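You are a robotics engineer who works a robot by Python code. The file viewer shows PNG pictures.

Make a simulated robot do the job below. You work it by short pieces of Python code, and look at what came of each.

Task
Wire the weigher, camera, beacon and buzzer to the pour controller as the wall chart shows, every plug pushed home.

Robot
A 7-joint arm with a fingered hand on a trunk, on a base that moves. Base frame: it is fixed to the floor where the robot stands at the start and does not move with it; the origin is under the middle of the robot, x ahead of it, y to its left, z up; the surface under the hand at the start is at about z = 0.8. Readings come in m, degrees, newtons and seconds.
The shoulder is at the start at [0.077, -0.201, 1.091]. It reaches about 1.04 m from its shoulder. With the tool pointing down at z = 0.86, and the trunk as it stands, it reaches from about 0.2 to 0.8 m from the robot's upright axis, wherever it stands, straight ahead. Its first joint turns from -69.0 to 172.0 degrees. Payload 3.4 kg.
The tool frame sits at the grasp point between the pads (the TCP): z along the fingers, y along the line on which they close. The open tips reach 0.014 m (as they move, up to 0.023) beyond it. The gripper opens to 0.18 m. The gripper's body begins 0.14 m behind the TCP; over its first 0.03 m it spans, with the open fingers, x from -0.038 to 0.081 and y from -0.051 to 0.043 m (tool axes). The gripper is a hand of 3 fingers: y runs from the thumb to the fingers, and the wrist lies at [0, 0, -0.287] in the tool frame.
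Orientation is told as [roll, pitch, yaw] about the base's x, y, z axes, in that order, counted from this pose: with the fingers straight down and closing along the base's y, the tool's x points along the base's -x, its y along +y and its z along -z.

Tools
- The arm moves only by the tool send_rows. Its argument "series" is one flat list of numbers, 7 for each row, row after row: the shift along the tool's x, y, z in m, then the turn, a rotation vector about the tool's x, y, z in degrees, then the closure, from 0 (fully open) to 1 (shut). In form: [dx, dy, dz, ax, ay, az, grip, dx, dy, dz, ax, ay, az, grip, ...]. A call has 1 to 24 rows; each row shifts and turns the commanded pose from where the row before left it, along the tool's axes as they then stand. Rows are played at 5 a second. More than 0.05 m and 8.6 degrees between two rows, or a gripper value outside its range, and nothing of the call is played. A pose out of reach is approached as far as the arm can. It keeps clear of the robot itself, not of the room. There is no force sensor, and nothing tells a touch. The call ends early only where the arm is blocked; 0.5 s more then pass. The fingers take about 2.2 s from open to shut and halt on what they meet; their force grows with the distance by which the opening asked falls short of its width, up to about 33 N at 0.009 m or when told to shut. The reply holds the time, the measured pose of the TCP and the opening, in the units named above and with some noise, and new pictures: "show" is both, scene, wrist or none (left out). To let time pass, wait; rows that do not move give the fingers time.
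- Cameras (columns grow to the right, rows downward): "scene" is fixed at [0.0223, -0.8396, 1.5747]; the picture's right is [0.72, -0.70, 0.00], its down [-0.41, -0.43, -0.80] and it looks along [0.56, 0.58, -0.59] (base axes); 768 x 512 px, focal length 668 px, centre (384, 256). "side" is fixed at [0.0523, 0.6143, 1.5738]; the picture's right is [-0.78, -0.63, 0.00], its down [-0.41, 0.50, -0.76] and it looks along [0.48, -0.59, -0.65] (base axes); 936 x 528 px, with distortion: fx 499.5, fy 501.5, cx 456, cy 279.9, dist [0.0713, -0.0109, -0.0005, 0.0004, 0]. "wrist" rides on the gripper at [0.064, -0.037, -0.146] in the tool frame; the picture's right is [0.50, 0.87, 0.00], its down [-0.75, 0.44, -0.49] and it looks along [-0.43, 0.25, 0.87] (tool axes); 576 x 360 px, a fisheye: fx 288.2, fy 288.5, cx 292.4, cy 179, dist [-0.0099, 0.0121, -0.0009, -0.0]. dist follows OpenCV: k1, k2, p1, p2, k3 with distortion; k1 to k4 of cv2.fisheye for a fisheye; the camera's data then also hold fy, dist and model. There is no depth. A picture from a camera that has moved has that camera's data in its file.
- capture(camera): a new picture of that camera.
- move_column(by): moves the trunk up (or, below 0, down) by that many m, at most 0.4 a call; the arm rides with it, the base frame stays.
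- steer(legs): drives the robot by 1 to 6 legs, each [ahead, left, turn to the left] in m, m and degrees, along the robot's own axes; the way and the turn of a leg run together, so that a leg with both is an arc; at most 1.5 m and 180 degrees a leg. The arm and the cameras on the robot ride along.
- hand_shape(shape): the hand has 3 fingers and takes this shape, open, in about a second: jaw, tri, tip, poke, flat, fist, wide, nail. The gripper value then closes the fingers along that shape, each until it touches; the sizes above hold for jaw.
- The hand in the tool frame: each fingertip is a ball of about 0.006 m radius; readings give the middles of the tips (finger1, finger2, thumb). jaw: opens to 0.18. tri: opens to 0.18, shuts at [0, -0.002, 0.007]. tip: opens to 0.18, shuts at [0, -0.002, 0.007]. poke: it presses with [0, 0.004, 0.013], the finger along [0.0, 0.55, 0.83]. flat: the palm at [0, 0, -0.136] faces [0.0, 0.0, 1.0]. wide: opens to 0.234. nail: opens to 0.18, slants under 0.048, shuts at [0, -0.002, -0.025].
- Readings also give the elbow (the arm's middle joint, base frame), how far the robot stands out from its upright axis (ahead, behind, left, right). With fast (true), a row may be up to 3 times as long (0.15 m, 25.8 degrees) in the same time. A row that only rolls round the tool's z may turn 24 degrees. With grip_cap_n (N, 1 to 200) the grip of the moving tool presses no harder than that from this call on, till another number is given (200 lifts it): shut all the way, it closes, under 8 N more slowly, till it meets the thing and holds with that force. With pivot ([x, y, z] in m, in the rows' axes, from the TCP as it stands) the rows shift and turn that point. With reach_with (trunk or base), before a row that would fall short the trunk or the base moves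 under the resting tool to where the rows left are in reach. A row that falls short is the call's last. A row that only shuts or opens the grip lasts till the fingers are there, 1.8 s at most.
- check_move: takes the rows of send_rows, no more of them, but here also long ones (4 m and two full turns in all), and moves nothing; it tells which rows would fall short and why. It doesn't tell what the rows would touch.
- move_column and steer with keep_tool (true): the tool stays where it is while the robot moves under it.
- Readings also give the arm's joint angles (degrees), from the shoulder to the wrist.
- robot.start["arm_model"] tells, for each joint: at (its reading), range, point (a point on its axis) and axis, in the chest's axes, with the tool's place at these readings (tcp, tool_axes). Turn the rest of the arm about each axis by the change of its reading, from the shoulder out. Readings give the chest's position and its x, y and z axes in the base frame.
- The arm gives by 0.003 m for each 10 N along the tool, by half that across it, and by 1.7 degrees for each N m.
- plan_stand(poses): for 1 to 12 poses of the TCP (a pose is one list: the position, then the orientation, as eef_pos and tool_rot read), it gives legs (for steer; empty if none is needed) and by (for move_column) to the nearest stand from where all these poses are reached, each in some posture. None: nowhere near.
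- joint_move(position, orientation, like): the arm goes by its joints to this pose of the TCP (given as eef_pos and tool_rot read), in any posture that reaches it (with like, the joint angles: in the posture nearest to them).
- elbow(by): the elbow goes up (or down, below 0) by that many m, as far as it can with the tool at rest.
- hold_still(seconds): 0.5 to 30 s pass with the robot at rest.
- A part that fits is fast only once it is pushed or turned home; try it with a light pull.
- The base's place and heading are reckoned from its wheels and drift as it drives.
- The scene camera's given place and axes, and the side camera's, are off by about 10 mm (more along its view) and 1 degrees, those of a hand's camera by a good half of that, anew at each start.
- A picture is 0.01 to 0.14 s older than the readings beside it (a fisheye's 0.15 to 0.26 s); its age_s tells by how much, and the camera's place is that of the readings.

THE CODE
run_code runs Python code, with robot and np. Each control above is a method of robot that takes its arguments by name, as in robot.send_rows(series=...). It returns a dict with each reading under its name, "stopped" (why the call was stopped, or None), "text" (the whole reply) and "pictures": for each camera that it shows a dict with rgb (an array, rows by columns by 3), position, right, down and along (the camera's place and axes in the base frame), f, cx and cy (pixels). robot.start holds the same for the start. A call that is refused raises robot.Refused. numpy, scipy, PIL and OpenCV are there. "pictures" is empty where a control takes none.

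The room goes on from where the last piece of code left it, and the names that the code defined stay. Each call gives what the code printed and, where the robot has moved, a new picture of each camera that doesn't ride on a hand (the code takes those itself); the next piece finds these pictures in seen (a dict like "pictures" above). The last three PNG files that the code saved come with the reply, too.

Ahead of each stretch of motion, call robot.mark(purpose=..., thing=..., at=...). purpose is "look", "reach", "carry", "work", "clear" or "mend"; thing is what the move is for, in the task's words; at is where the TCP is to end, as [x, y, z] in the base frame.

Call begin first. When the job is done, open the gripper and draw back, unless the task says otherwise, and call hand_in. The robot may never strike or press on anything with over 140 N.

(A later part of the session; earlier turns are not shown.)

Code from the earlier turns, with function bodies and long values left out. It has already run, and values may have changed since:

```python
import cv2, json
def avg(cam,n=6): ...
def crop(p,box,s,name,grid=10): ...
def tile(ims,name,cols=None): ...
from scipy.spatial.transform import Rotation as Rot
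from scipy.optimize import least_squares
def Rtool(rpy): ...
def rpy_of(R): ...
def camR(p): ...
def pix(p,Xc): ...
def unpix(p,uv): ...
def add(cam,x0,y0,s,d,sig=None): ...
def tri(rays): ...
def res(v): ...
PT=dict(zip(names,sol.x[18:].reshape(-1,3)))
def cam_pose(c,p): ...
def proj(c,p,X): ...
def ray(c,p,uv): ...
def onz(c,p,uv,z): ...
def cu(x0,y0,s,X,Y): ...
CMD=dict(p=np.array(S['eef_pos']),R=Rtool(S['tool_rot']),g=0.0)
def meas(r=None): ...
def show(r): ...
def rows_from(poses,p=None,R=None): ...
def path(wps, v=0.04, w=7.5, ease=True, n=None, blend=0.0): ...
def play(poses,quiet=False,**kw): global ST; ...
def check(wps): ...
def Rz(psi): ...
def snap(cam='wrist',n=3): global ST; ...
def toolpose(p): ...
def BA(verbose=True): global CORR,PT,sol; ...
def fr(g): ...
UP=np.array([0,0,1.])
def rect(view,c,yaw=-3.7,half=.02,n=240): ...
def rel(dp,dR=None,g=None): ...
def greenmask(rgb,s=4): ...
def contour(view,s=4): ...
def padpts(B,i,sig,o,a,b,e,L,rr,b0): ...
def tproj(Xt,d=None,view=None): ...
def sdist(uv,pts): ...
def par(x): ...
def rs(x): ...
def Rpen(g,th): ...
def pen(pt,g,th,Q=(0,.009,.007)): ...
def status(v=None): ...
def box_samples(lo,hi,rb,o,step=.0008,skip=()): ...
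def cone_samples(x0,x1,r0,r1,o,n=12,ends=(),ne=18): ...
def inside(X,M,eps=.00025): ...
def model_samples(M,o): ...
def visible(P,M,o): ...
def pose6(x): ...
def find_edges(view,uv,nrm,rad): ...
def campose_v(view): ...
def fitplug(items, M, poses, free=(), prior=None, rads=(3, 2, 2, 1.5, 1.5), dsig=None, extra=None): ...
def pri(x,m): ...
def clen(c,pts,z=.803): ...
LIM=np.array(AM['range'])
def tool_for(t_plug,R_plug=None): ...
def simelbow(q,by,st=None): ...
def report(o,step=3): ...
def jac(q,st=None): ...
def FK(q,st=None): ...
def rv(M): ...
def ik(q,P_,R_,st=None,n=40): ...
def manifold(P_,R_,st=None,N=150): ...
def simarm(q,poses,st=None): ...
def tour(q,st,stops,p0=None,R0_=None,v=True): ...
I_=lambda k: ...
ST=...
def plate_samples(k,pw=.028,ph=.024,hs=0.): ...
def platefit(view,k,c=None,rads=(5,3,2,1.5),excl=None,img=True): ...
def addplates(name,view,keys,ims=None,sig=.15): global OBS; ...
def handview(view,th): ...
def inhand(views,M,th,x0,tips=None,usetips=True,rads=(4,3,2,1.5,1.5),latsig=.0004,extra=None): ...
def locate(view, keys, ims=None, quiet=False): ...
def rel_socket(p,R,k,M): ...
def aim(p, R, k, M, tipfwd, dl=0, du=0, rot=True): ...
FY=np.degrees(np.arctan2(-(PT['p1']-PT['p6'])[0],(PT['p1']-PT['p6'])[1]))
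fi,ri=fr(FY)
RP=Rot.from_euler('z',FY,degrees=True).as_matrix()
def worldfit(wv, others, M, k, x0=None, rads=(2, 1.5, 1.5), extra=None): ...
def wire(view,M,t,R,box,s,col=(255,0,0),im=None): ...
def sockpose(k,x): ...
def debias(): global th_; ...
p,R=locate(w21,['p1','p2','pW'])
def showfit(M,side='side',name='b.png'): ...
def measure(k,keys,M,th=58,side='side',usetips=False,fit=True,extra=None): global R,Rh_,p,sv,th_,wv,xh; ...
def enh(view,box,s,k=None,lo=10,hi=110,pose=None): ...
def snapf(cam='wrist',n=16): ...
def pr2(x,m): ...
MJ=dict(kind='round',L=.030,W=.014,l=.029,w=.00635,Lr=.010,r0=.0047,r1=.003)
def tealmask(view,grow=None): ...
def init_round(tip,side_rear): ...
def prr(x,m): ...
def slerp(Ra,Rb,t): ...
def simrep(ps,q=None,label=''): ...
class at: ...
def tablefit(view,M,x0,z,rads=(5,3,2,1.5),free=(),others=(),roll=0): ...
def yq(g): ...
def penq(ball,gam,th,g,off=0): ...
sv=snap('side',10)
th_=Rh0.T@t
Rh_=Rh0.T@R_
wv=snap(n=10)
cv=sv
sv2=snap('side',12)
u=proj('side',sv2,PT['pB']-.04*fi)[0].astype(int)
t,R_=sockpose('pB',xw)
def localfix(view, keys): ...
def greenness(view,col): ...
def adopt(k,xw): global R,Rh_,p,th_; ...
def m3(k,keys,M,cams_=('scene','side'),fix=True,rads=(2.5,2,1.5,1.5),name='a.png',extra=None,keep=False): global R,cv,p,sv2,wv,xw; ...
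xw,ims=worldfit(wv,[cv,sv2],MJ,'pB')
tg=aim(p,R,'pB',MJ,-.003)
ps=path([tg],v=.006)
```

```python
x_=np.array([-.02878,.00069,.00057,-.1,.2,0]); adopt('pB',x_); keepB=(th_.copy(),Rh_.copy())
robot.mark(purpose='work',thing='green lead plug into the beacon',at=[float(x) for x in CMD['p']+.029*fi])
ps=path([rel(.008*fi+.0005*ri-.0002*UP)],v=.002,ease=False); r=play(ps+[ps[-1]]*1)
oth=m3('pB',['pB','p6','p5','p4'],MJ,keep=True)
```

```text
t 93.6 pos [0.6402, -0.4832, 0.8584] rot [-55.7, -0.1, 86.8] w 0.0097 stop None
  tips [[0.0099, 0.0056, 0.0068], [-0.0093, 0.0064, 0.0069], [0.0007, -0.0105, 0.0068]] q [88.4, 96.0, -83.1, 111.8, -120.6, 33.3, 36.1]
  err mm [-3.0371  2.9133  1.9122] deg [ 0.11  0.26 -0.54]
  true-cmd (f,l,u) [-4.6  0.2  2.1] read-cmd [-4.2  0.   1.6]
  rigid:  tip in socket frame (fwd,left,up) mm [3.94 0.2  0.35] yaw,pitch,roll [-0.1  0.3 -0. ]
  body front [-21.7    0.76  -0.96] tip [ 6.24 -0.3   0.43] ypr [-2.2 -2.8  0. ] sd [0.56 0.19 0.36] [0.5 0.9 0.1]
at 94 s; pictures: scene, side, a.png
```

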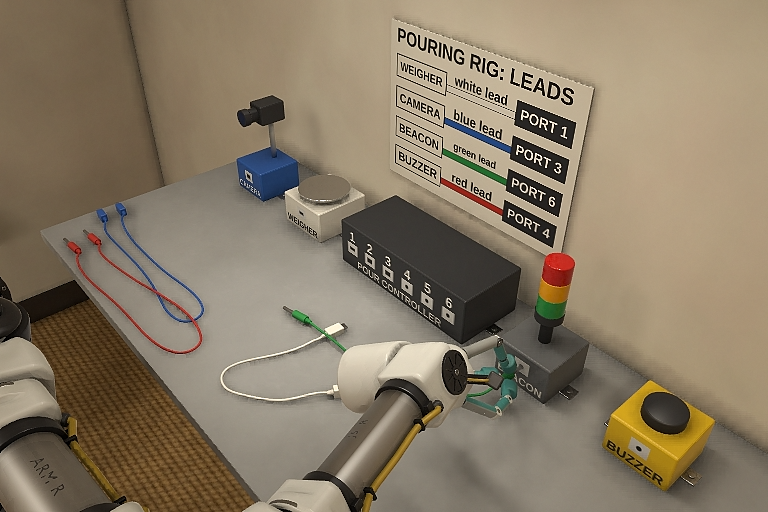

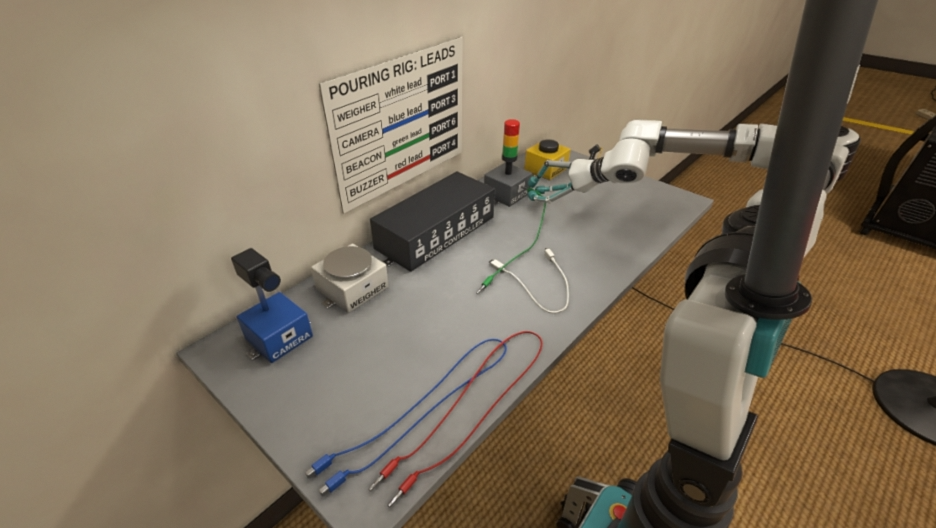

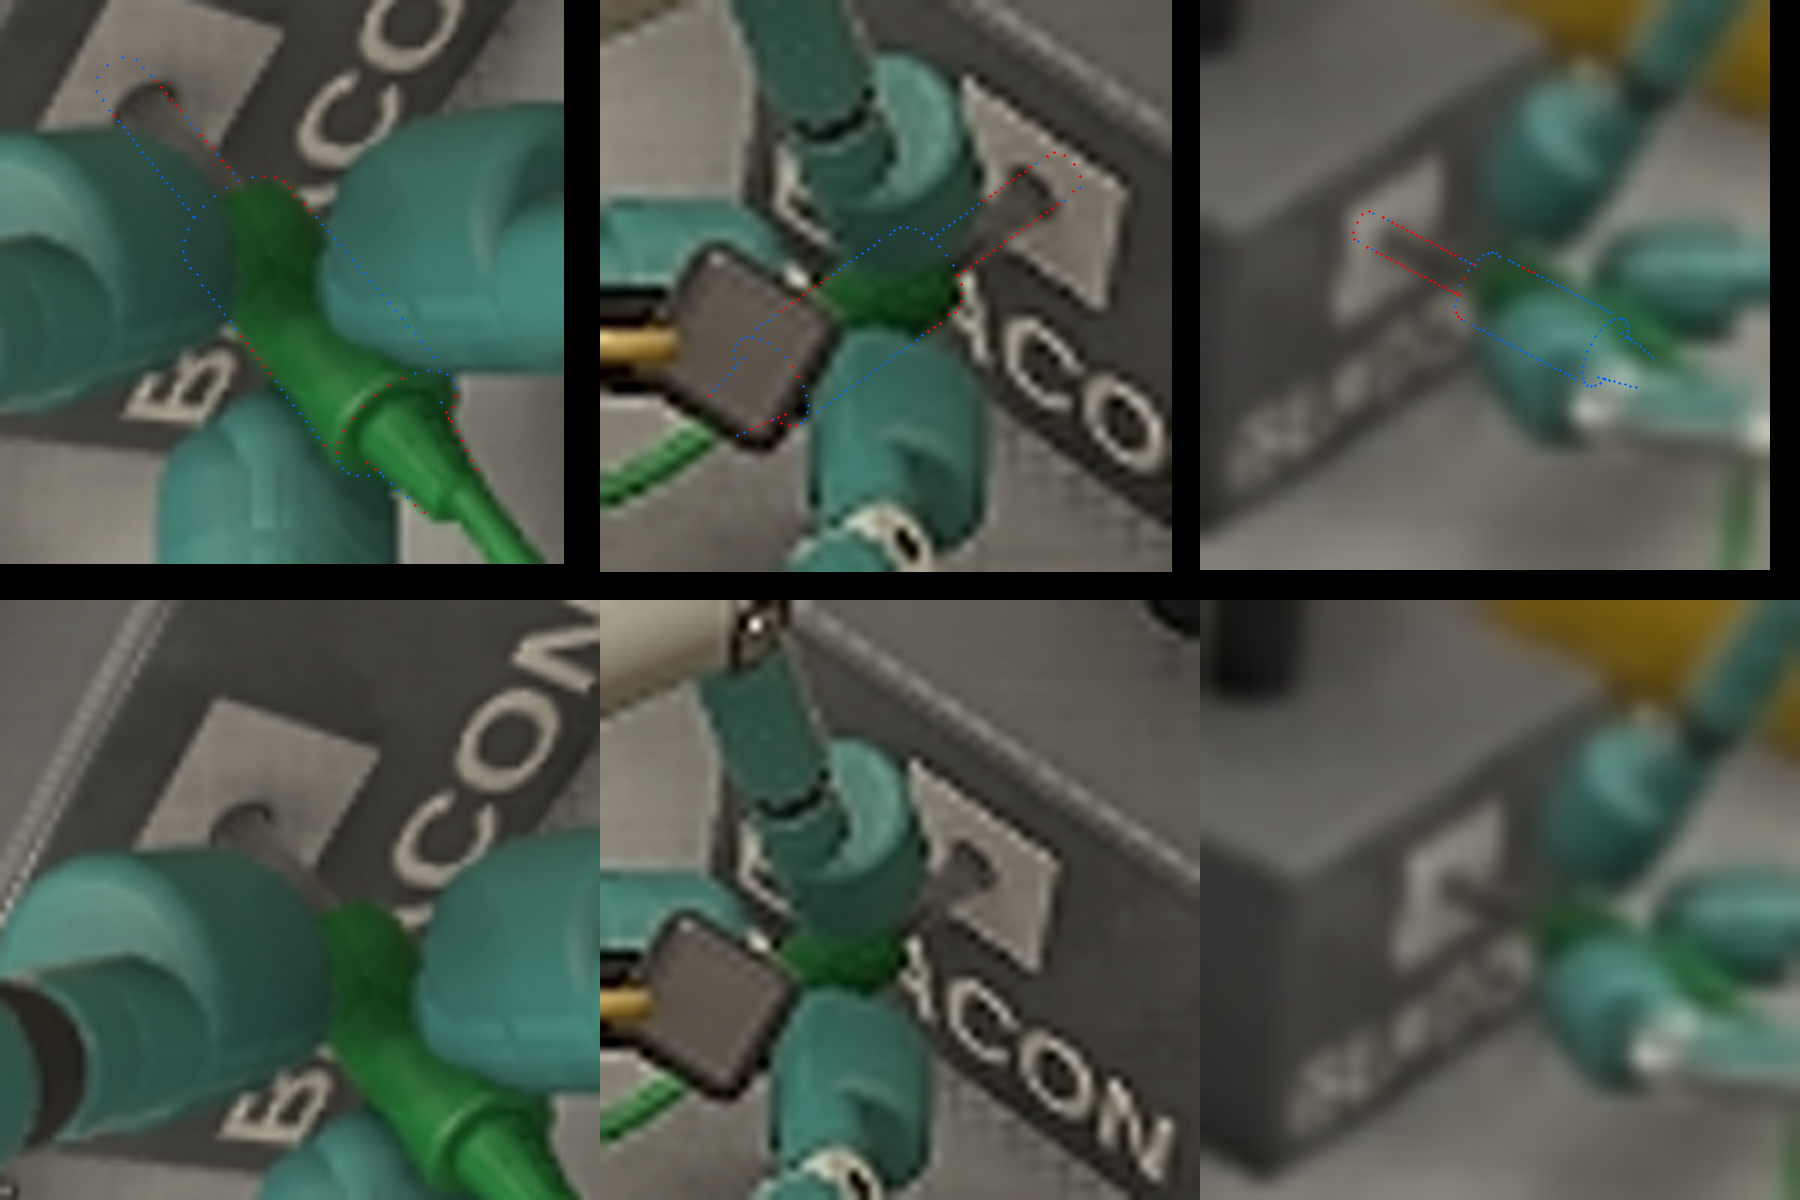

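```python
def slip(a,b,box=(300,160,332,190)):
    A=a['rgb'].astype(np.float32); B=b['rgb'].astype(np.float32); x0,y0,x1,y1=box; m=14
    up=lambda I:cv2.resize(I,None,fx=4,fy=4,interpolation=cv2.INTER_CUBIC)
    nm=lambda I:(I/(I.sum(2,keepdims=True)+30)*300).astype(np.float32)
    r=cv2.matchTemplate(up(nm(B[y0-m:y1+m,x0-m:x1+m])),up(nm(A[y0:y1,x0:x1])),cv2.TM_SQDIFF); j,i=np.unravel_index(r.argmin(),r.shape); d=np.array([i,j])/4-m
    print('  plug shift in wrist picture px',d); return d
wref=wv
ps=path([rel(.014*fi)],v=.002,ease=False); r=play(ps+[ps[-1]]*1)
oth=m3('pB',['pB','p6','p5','p4'],MJ,keep=True); slip(wref,wv)
```

```text
t 95.4 pos [0.6525, -0.4843, 0.8583] rot [-55.6, -0.1, 86.9] w 0.0097 stop None
  tips [[0.011, 0.0067, 0.0067], [-0.0101, 0.0069, 0.0067], [0.0007, -0.0105, 0.0068]] q [88.2, 94.0, -82.6, 109.7, -120.1, 33.8, 35.5]
  err mm [-4.7065  2.7387  1.8122] deg [ 0.11  0.36 -0.44]
  true-cmd (f,l,u) [-4.9  0.8  1.7] read-cmd [-4.6  1.1  1.2]
  rigid:  tip in socket frame (fwd,left,up) mm [17.72  0.84  0.  ] yaw,pitch,roll [-0.1  0.3  0. ]
  body front [-10.18   1.35  -0.99] tip [17.54 -0.35  2.53] ypr [-3.5 -7.2  0. ] sd [0.44 0.22 0.41] [0.5 0.8 0.1]
  plug shift in wrist picture px [2.75 1.5 ]
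at 95 s; pictures: scene, side, a.png
```

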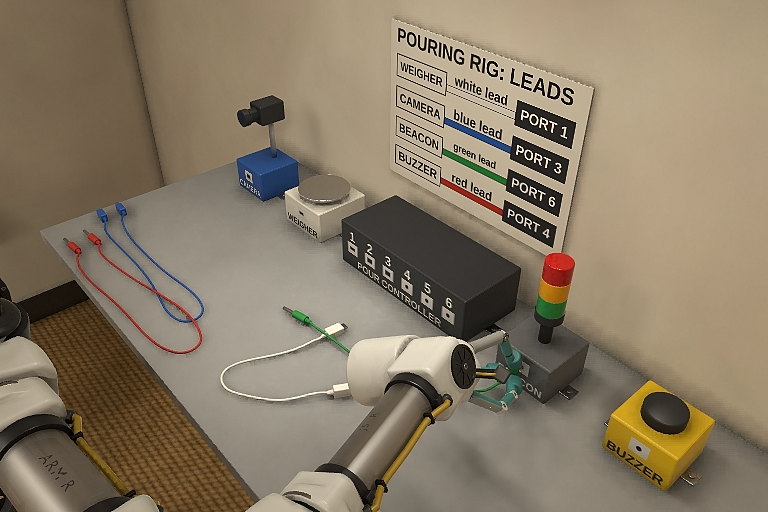

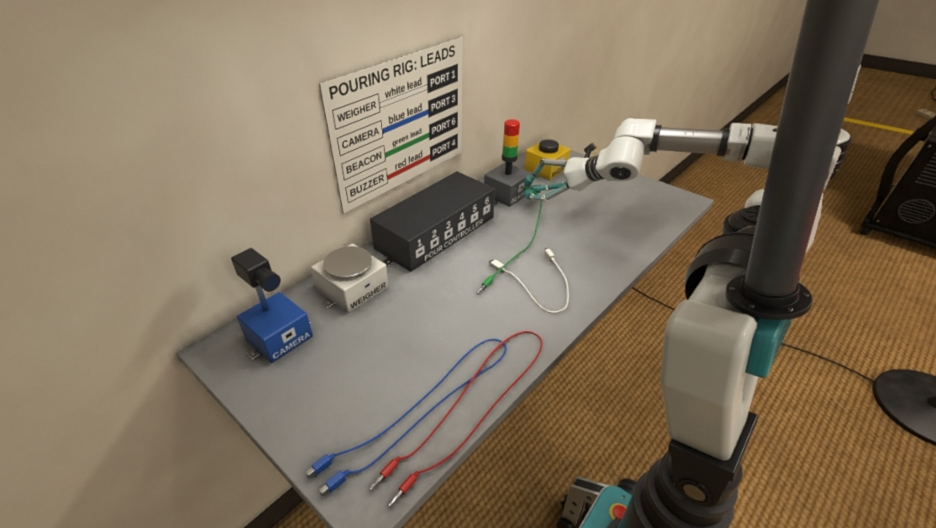

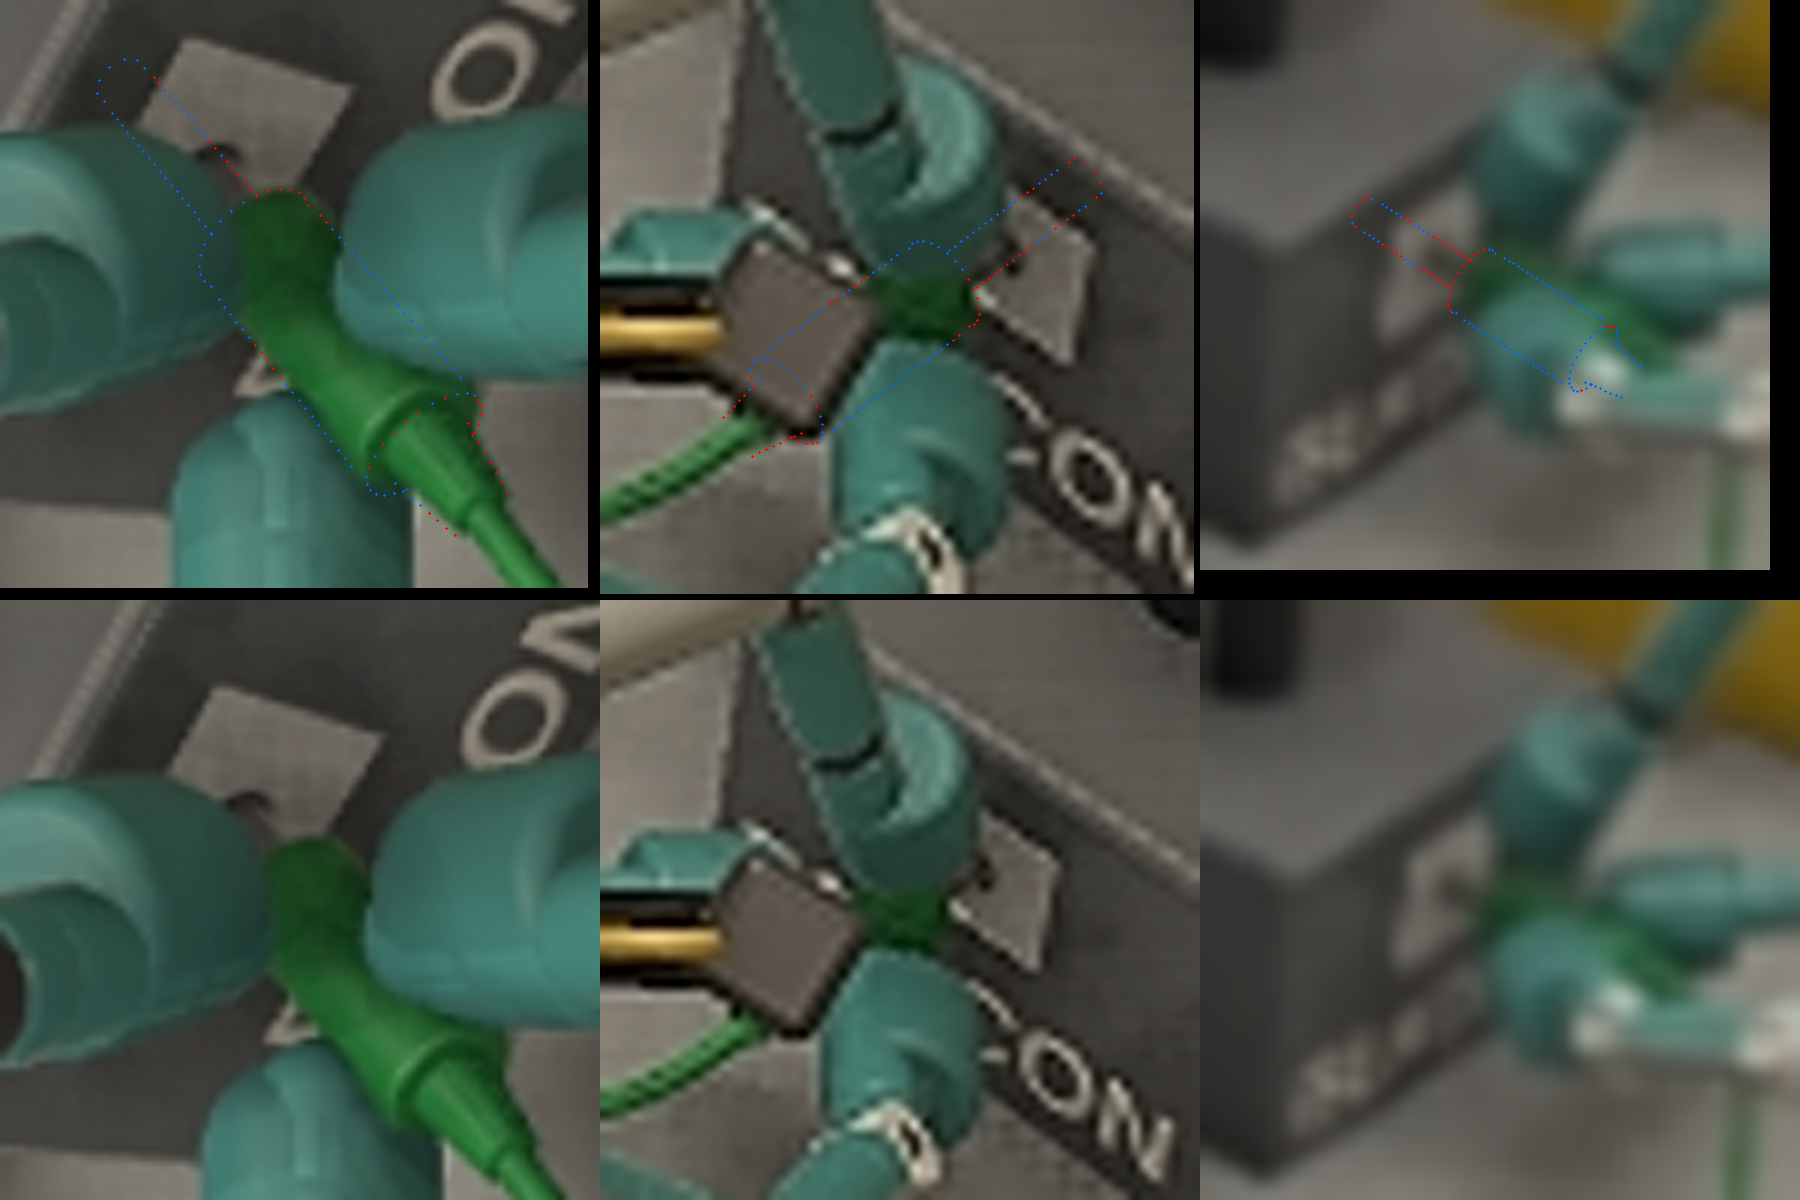

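```python
ps=path([rel(.013*fi+.0004*ri+.0003*UP)],v=.002,ease=False); r=play(ps+[ps[-1]]*1)
def depthfit(k,M,x0,views=None,rads=(3,2,1.5,1.5)):
    # plug on the socket's axis: fit only how deep it is
    M2=dict(M); M2['l']=max(.0005,min(M['l'],-x0))
    x,ims=worldfit(wv,views or [],M2,k,x0=np.array([x0,0,0,0,0,0.]),rads=rads,extra=lambda x:np.r_[x[1]/.0003,x[2]/.0003,x[3]/.7,x[4]/.7,x[5]/1]); return x,ims
def look(k,keys,M,x0,name='a.png'):
    global wv,p,R
    wv=snap(n=6); p,R=locate(wv,keys,quiet=True); print('  true-cmd (f,l,u)',(RP.T@(p-CMD['p'])*1e3).round(1),'read-cmd',(RP.T@(toolpose(wv)[0]-CMD['p'])*1e3).round(1)); print('  rigid:',end=''); rel_socket(p,R,k,M)
    x,ims=depthfit(k,M,x0); oth=[snap(c,8) for c in ('scene','side')]; X=PT[k]-.015*fi; out=[]
    for v in [wv]+oth:
        o,Rc=v['rpose'] if 'rpose' in v else cam_pose(v['cam'],v); u=pix(v,(X-o)@Rc)[0].astype(int); h={'wrist':50,'scene':30,'side':20}[v['cam']]
        out.append(crop(v,[u[0]-h,u[1]-h,u[0]+h,u[1]+h],300//h,None,0))
    tile(ims+out,name,2); return x
x=look('pB',['p6','p5','p4'],MJ,-.002); slip(wref,wv)
```

```text
t 97.4 pos [0.6674, -0.4855, 0.8611] rot [-55.8, -0.1, 87.0] w 0.0097 stop None
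  tips [[0.0106, 0.0049, 0.0071], [-0.0104, 0.0063, 0.0076], [0.0007, -0.0105, 0.0068]] q [88.2, 92.0, -82.0, 107.6, -119.5, 34.1, 34.7]
  err mm [-2.7516  2.7972  4.3122] deg [ 0.1   0.16 -0.34]
  true-cmd (f,l,u) [-2.1  2.3  3.5] read-cmd [-1.7  2.7  3.8]
  rigid:  tip in socket frame (fwd,left,up) mm [33.47  1.93  2.1 ] yaw,pitch,roll [-0.1  0.2 -0. ]
  body front [-2.94  0.22  0.09] tip [-0.94  0.2   0.08] ypr [-0.6  0.3  0. ] sd [0.35 0.24 0.29] [0.5 0.7 0.1]
  plug shift in wrist picture px [10.25  1.  ]
at 97 s; pictures: scene, side, a.png
```

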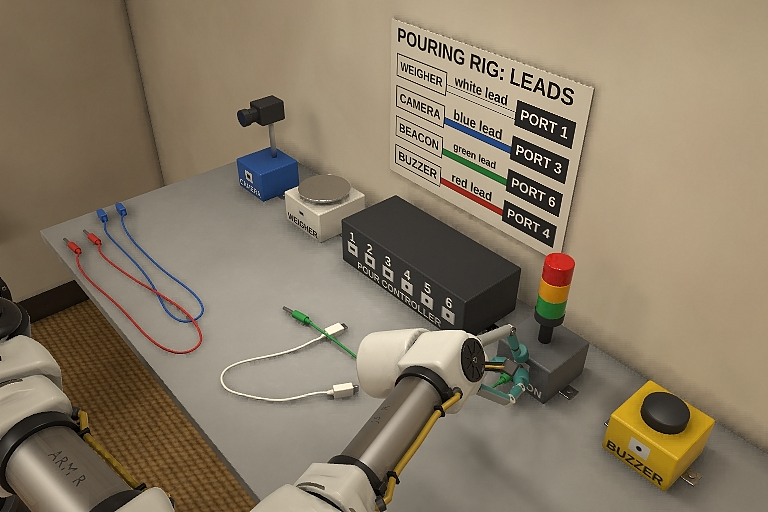

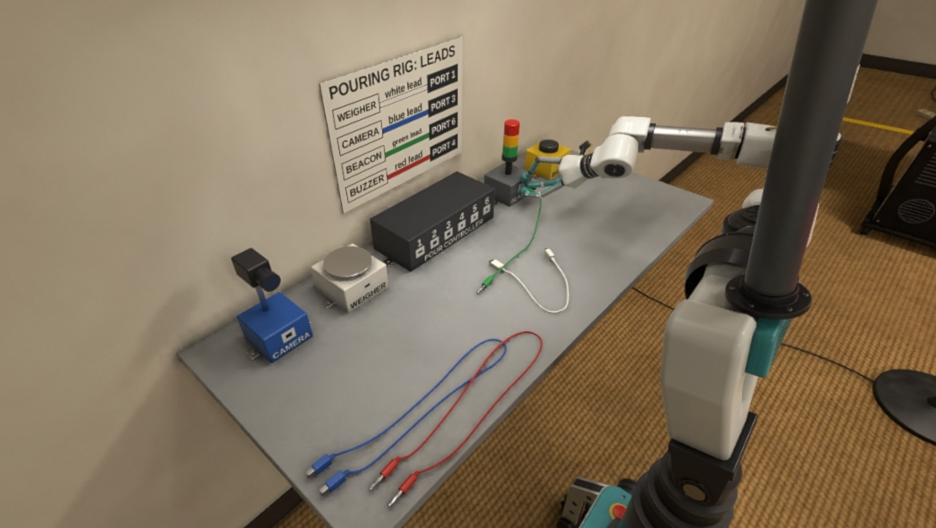

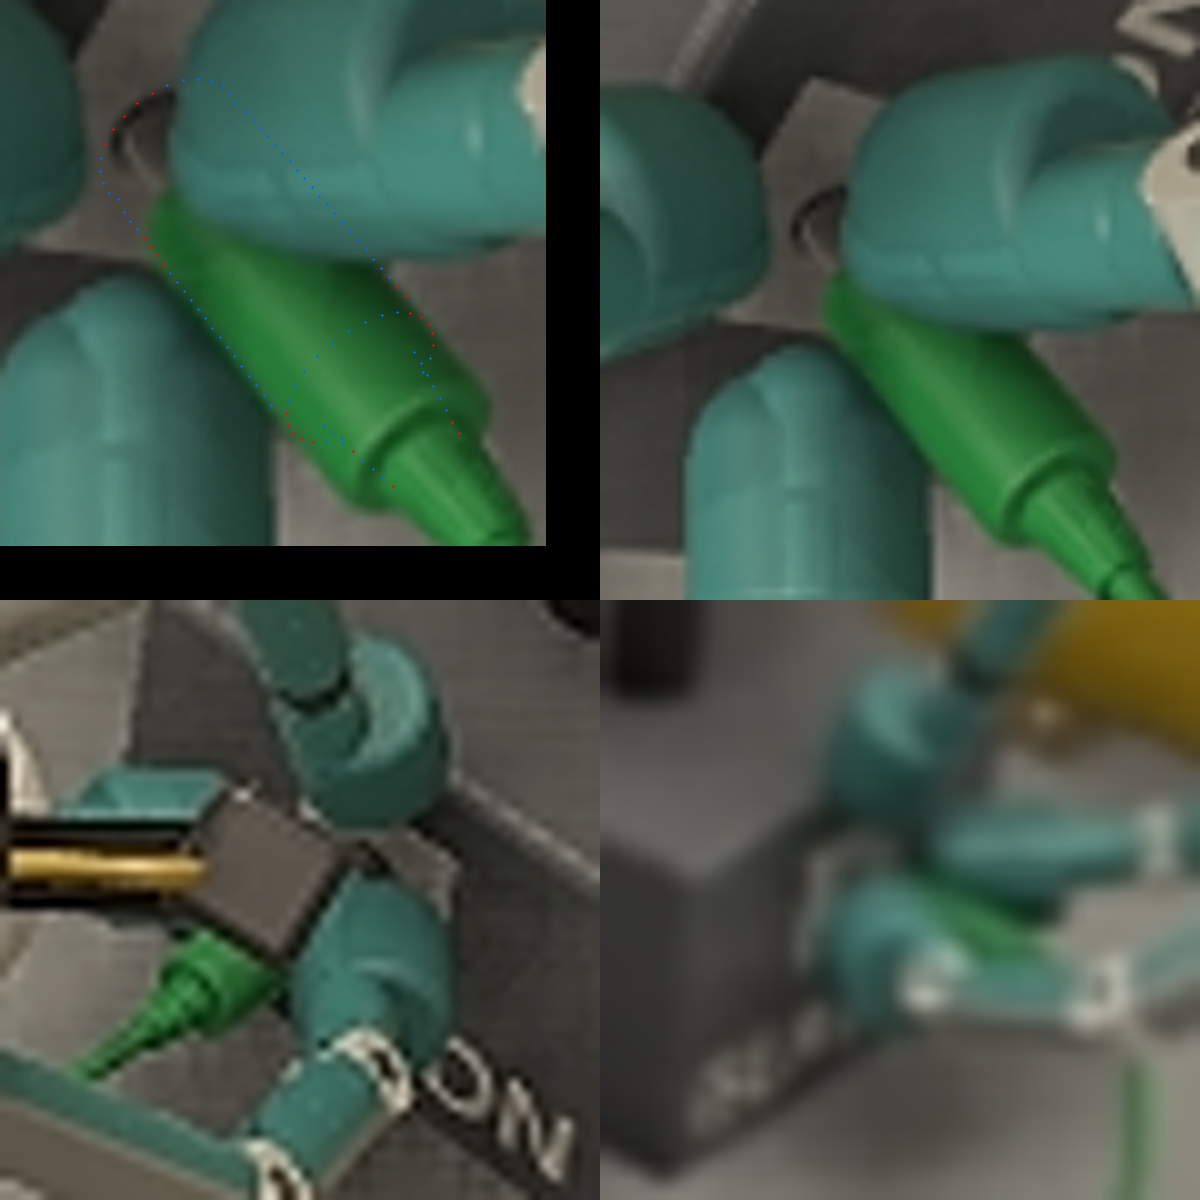

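```python
x,ims=depthfit('pB',MJ,-.011); 
M2=dict(MJ); M2['l']=.009; x2,ims2=worldfit(wv,[],M2,'pB',x0=x.copy(),extra=lambda x:np.r_[(x[1]-x[0]*np.tan(np.radians(x[3])))/.0004,(x[2]+x[0]*np.tan(np.radians(x[4])))/.0004]); tile(ims+ims2,'a.png')
tp=(np.array(ST['fingertips'])@R.T+p-PT['pB'])@RP; print(tp*1e3)
```

```text
body front [-10.77   0.52   0.2 ] tip [0.23 0.44 0.26] ypr [-0.4 -0.3  0. ] sd [0.25 0.17 0.26] [0.4 0.5 0.1]
  body front [-9.49  0.68 -0.53] tip [-0.52  0.27  0.11] ypr [-2.6 -4.1  0. ] sd [0.4  0.22 0.36] [0.6 0.9 0.1]
[[-15.1305  -7.7371   4.8899]
 [-15.7846  13.2571   3.4664]
 [ -6.8402   2.2648  17.7932]]
at 97 s; pictures: a.png
```

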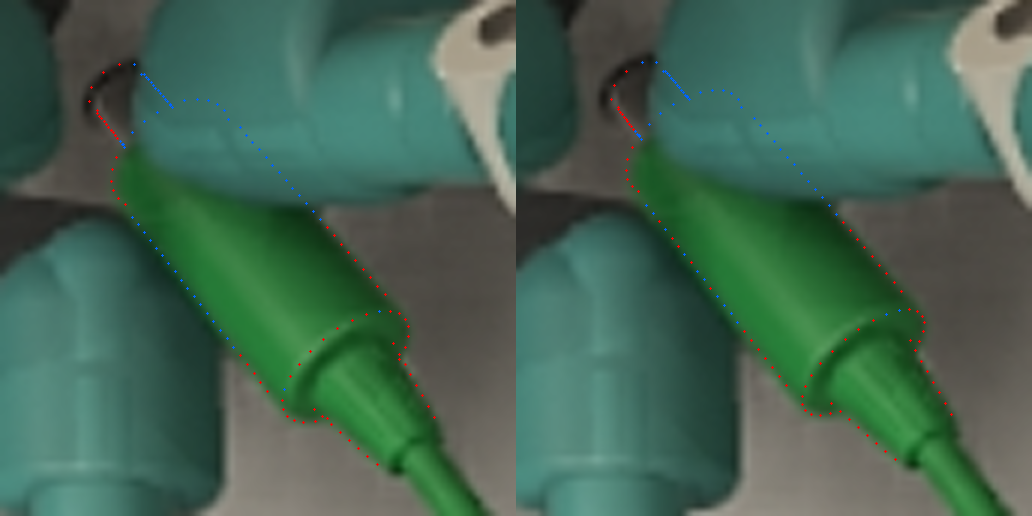

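```python
def ballpose(k,B,g,off=(-.0014,.0005,.002),Rc=None):
    Rc=CMD['R'] if Rc is None else Rc
    return (PT[k]+RP@(np.array(B)-np.array(off))-Rc@np.array([0,yq(g),.0069]),Rc,g)
def balls(k):
    tp=(np.array(ST['fingertips'])@R.T+p-PT[k])@RP; print('  balls in socket frame',(tp*1e3).round(1).tolist()); return tp
w=[ballpose('pB',[-.017,.001,.002],.87),ballpose('pB',[-.049,0,.001],.87),ballpose('pB',[-.049,0,.001],.96)]
ps=[w[0],w[0]]
with at(w[0]): ps+=path([w[1]],v=.009)
ps+=[ballpose('pB',[-.049,0,.001],.92),w[2],w[2]]
r=play(ps,grip_cap_n=12)
x=look('pB',['pB','p6','p5','p4'],MJ,-.011); balls('pB')
```

```text
t 100.1 pos [0.6353, -0.4856, 0.8567] rot [-55.8, -0.1, 87.0] w 0.0057 stop None
  tips [[0.0078, 0.0047, 0.0067], [-0.0077, 0.0047, 0.0069], [0.0003, -0.0085, 0.0065]] q [87.0, 96.9, -82.2, 112.5, -120.7, 32.7, 36.4]
  err mm [-0.6053  1.4869  2.3598] deg [ 0.1   0.16 -0.34]
  true-cmd (f,l,u) [-2.2  0.4  3.3] read-cmd [-2.7  2.1  2.5]
  rigid:  tip in socket frame (fwd,left,up) mm [-0.89 -1.04 -0.54] yaw,pitch,roll [-0.1  0.2 -0. ]
  body front [-10.23  -0.07  -0.  ] tip [0.77 0.01 0.07] ypr [ 0.4 -0.4 -0. ] sd [0.46 0.18 0.28] [0.6 0.7 0.1]
  balls in socket frame [[-49.7, -7.9, 2.6], [-49.8, 7.6, 2.5], [-42.6, -0.3, 13.7]]
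at 100 s; pictures: scene, side, a.png
```

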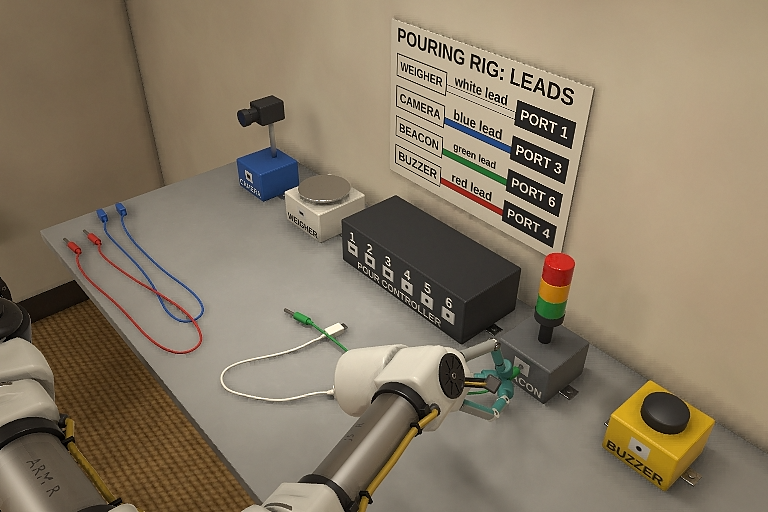

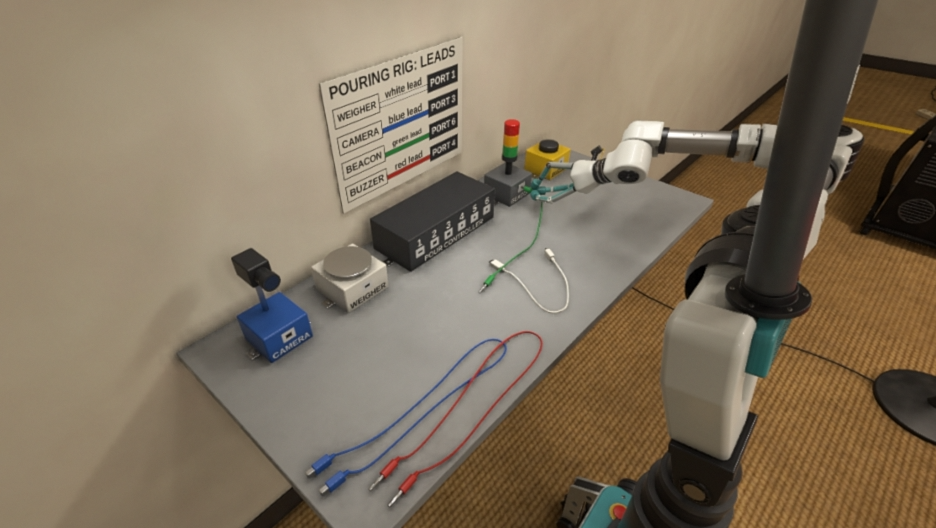

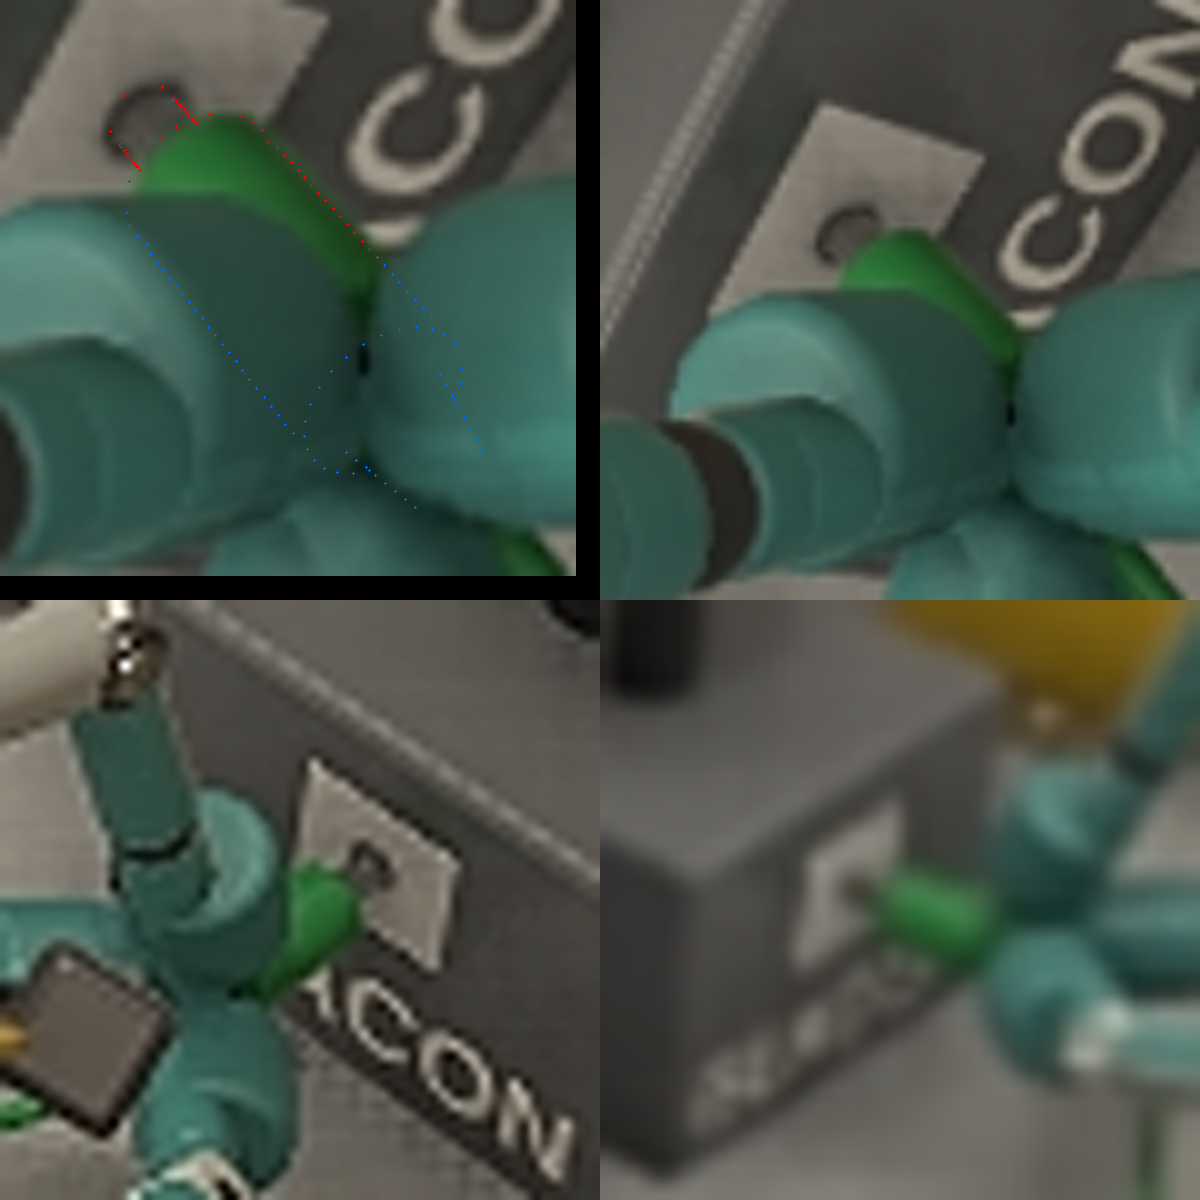

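```python
ps=path([rel(.003*fi-.0015*UP),rel(.012*fi-.0015*UP)],v=.002,ease=False); r=play(ps+[ps[-1]]*2)
x=look('pB',['pB','p6','p5','p4'],MJ,-.007); balls('pB')
```

```text
t 102.1 pos [0.6419, -0.4855, 0.8557] rot [-55.6, -0.1, 87.0] w 0.0089 stop None
  tips [[0.0092, 0.0063, 0.0067], [-0.0091, 0.0054, 0.0077], [-0.0001, -0.0096, 0.0077]] q [86.8, 95.4, -81.9, 111.1, -120.6, 33.0, 36.2]
  err mm [-5.9791  2.3801  2.8598] deg [ 0.11  0.36 -0.34]
  true-cmd (f,l,u) [-6.1  0.9  2.9] read-cmd [-6.6  1.6  2.9]
  rigid:  tip in socket frame (fwd,left,up) mm [ 7.22 -0.56 -2.48] yaw,pitch,roll [-0.1  0.3 -0. ]
  body front [-5.89 -0.16 -0.09] tip [ 1.11 -0.13 -0.1 ] ypr [ 0.2  0.1 -0. ] sd [0.5  0.2  0.28] [0.6 0.6 0.1]
  balls in socket frame [[-42.5, -8.8, -0.6], [-41.4, 9.5, -0.4], [-32.8, 0.6, 12.0]]
at 102 s; pictures: scene, side, a.png
```

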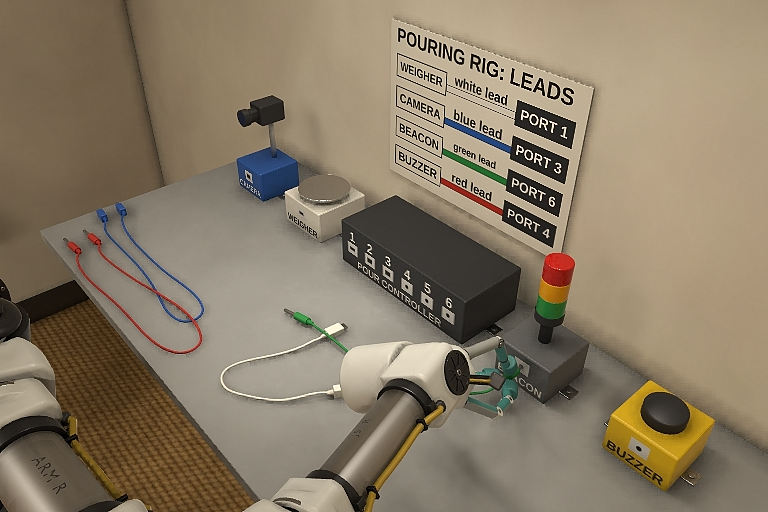

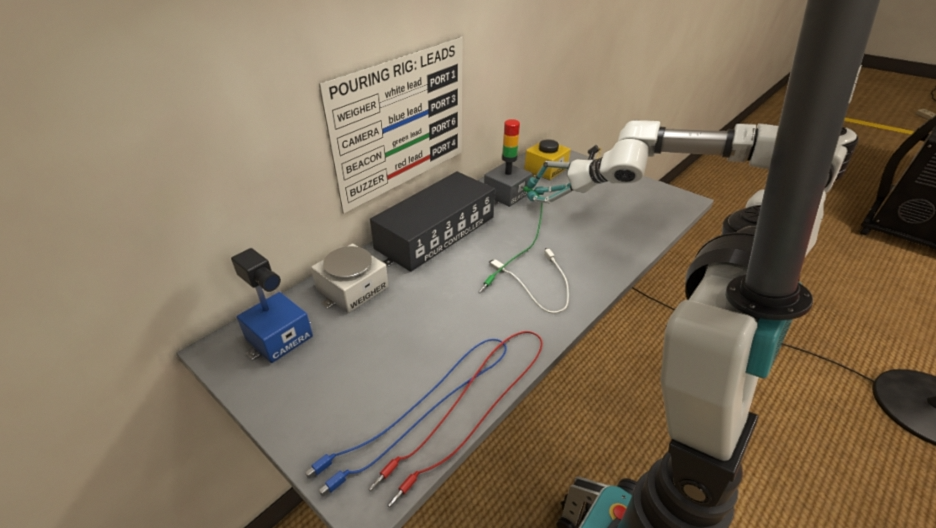

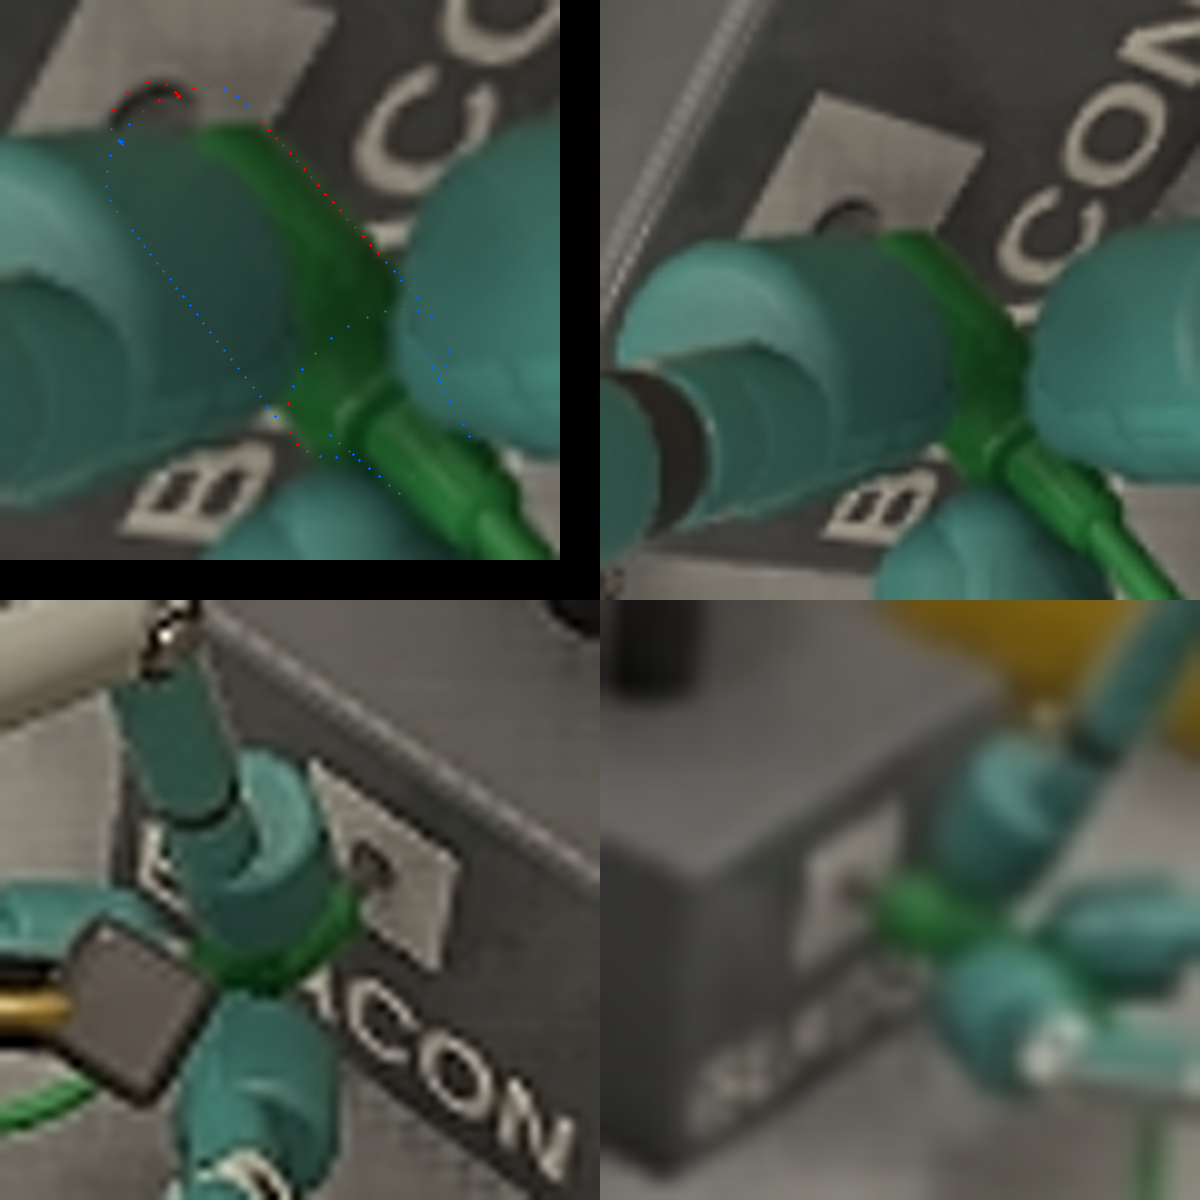

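```python
def cenpose(k,B,g,th,off=(-.002,.0005,.0025),gam=None):
    Rc=Rpen(FY+.4 if gam is None else gam,th)
    return (PT[k]+RP@(np.array(B)-np.array(off))-Rc@np.array([0,0,.0069]),Rc,g)
w=[rel(-.010*fi,g=.96),cenpose('pB',[-.050,0,0],.96,78),cenpose('pB',[-.030,0,0],.99,78)]
ps=path(w,v=.005,w=4); q=simrep(ps); o=simarm(ST['joint angles'],ps); print(np.array(o[-1][1]).round(3)); print(np.array(simarm(ST['joint angles'],ps[:1])[0][1]).round(3))
print(check([w[1]]))
```

```text
14 rows end [ 151.  111. -146.  116. -162.   21.   56.] elb [ 0.02 -0.57  0.98] low None marg [ 19.  33.   1.  26.   2.  84. 105.] err 0.012 dq 34.0
[[ 0.076 -0.128  1.088]
 [ 0.076 -0.203  1.087]
 [ 0.05  -0.311  1.056]
 [ 0.02  -0.569  0.978]
 [ 0.138 -0.572  0.968]
 [ 0.363 -0.477  0.914]
 [ 0.417 -0.48   0.902]]
[[ 0.076 -0.128  1.088]
 [ 0.076 -0.203  1.087]
 [ 0.067 -0.318  1.09 ]
 [ 0.078 -0.589  1.091]
 [ 0.195 -0.592  1.075]
 [ 0.408 -0.477  1.014]
 [ 0.454 -0.479  0.983]]
every row is in reach
fingertips at the last pose, as now bent (base frame): [[0.634, -0.494, 0.842], [0.635, -0.476, 0.842], [0.638, -0.486, 0.857]]
at 102 s; pictures: scene, side
```

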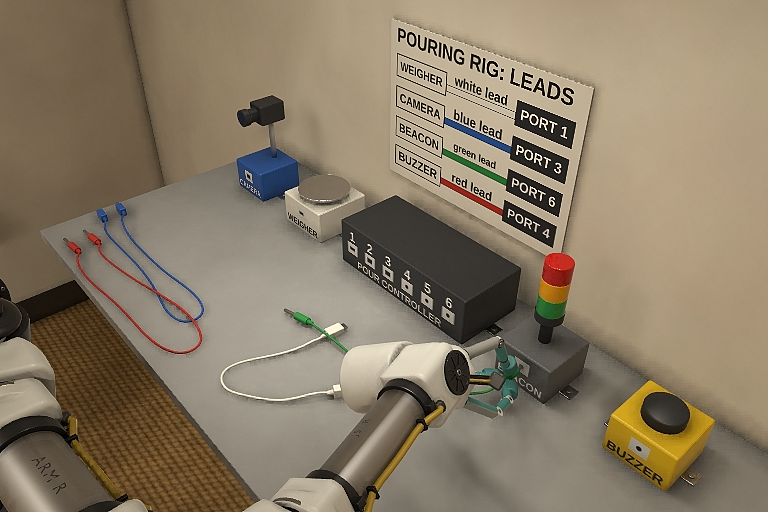

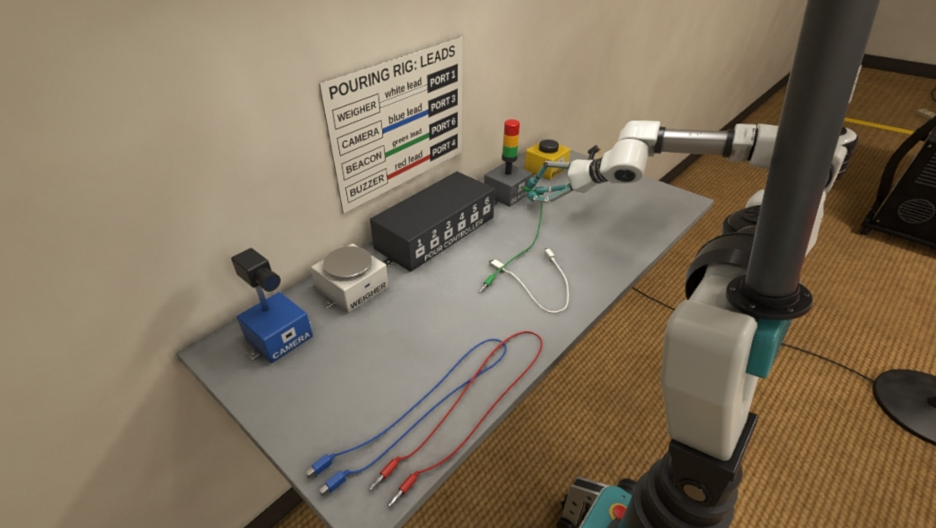

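```python
for th in (56,60,63,66,70):
    w=[rel(-.010*fi,g=.96),cenpose('pB',[-.050,0,0],.96,th),cenpose('pB',[-.030,0,0],.99,th)]
    ps=path(w,v=.005,w=4); q=simrep(ps,label=str(th))
print(LIM)
```

```text
56 10 rows end [  86.   94.  -83.  108. -122.   32.   37.] elb [ 0.09 -0.59  1.09] low None marg [ 84.  51.  64.  33.  42.  83. 134.] err 0.0 dq 2.0
60 10 rows end [  86.   94.  -85.  110. -131.   28.   45.] elb [ 0.08 -0.59  1.09] low None marg [ 84.  50.  62.  31.  32.  84. 126.] err 0.0 dq 6.0
63 10 rows end [  87.   95.  -86.  112. -139.   26.   53.] elb [ 0.08 -0.59  1.09] low None marg [ 83.  49.  60.  29.  23.  84. 117.] err 0.0 dq 11.0
66 11 rows end [  89.   95.  -89.  114. -150.   25.   63.] elb [ 0.07 -0.59  1.09] low None marg [ 81.  49.  57.  27.  13.  84. 108.] err 0.0 dq 12.0
70 12 rows end [ 107.   96. -108.  116. -162.   25.   73.] elb [ 0.07 -0.59  1.08] low None marg [63. 48. 39. 25.  2. 84. 99.] err 0.0 dq 17.0
[[ -66.  170.]
 [ -23.  147.]
 [-147.  147.]
 [   2.  144.]
 [-164.  164.]
 [-115.  115.]
 [-172.  172.]]
at 102 s; pictures: none, as the robot has not moved
```

```python
w=[rel(-.004*fi,g=.925),cenpose('pB',[-.0505,0,0],.925,62)]
ps=path(w,v=.005,w=3); ps+=[cenpose('pB',[-.0505,0,0],g,62) for g in (.96,.995,.995)]; r=play(ps,grip_cap_n=15)
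x=look('pB',['pB','p6','p5','p4'],MJ,-.0105); balls('pB')
```

```text
t 104.8 pos [0.6272, -0.4843, 0.8498] rot [-62.0, 0.0, 86.6] w 0.0096 stop None
  tips [[0.0069, 0.0032, 0.0055], [-0.0074, 0.0038, 0.005], [-0.0002, -0.0073, 0.0053]] q [87.2, 98.6, -85.9, 117.0, -138.7, 27.7, 53.0]
  err mm [-4.6285  2.5013  1.7458] deg [-0.    0.   -0.01]
  true-cmd (f,l,u) [-3.2  1.2  2.3] read-cmd [-3.9  1.5  1.6]
  rigid:  tip in socket frame (fwd,left,up) mm [-5.06 -0.54 -2.03] yaw,pitch,roll [-0.5 -6.1 -0. ]
  body front [-10.16  -0.09  -0.05] tip [ 0.34 -0.02  0.01] ypr [ 0.4 -0.3 -0. ] sd [0.57 0.19 0.27] [0.5 0.6 0.1]
  balls in socket frame [[-54.4, -6.2, -2.3], [-55.2, 8.1, -2.6], [-49.7, 0.9, 7.0]]
at 105 s; pictures: scene, side, a.png
```

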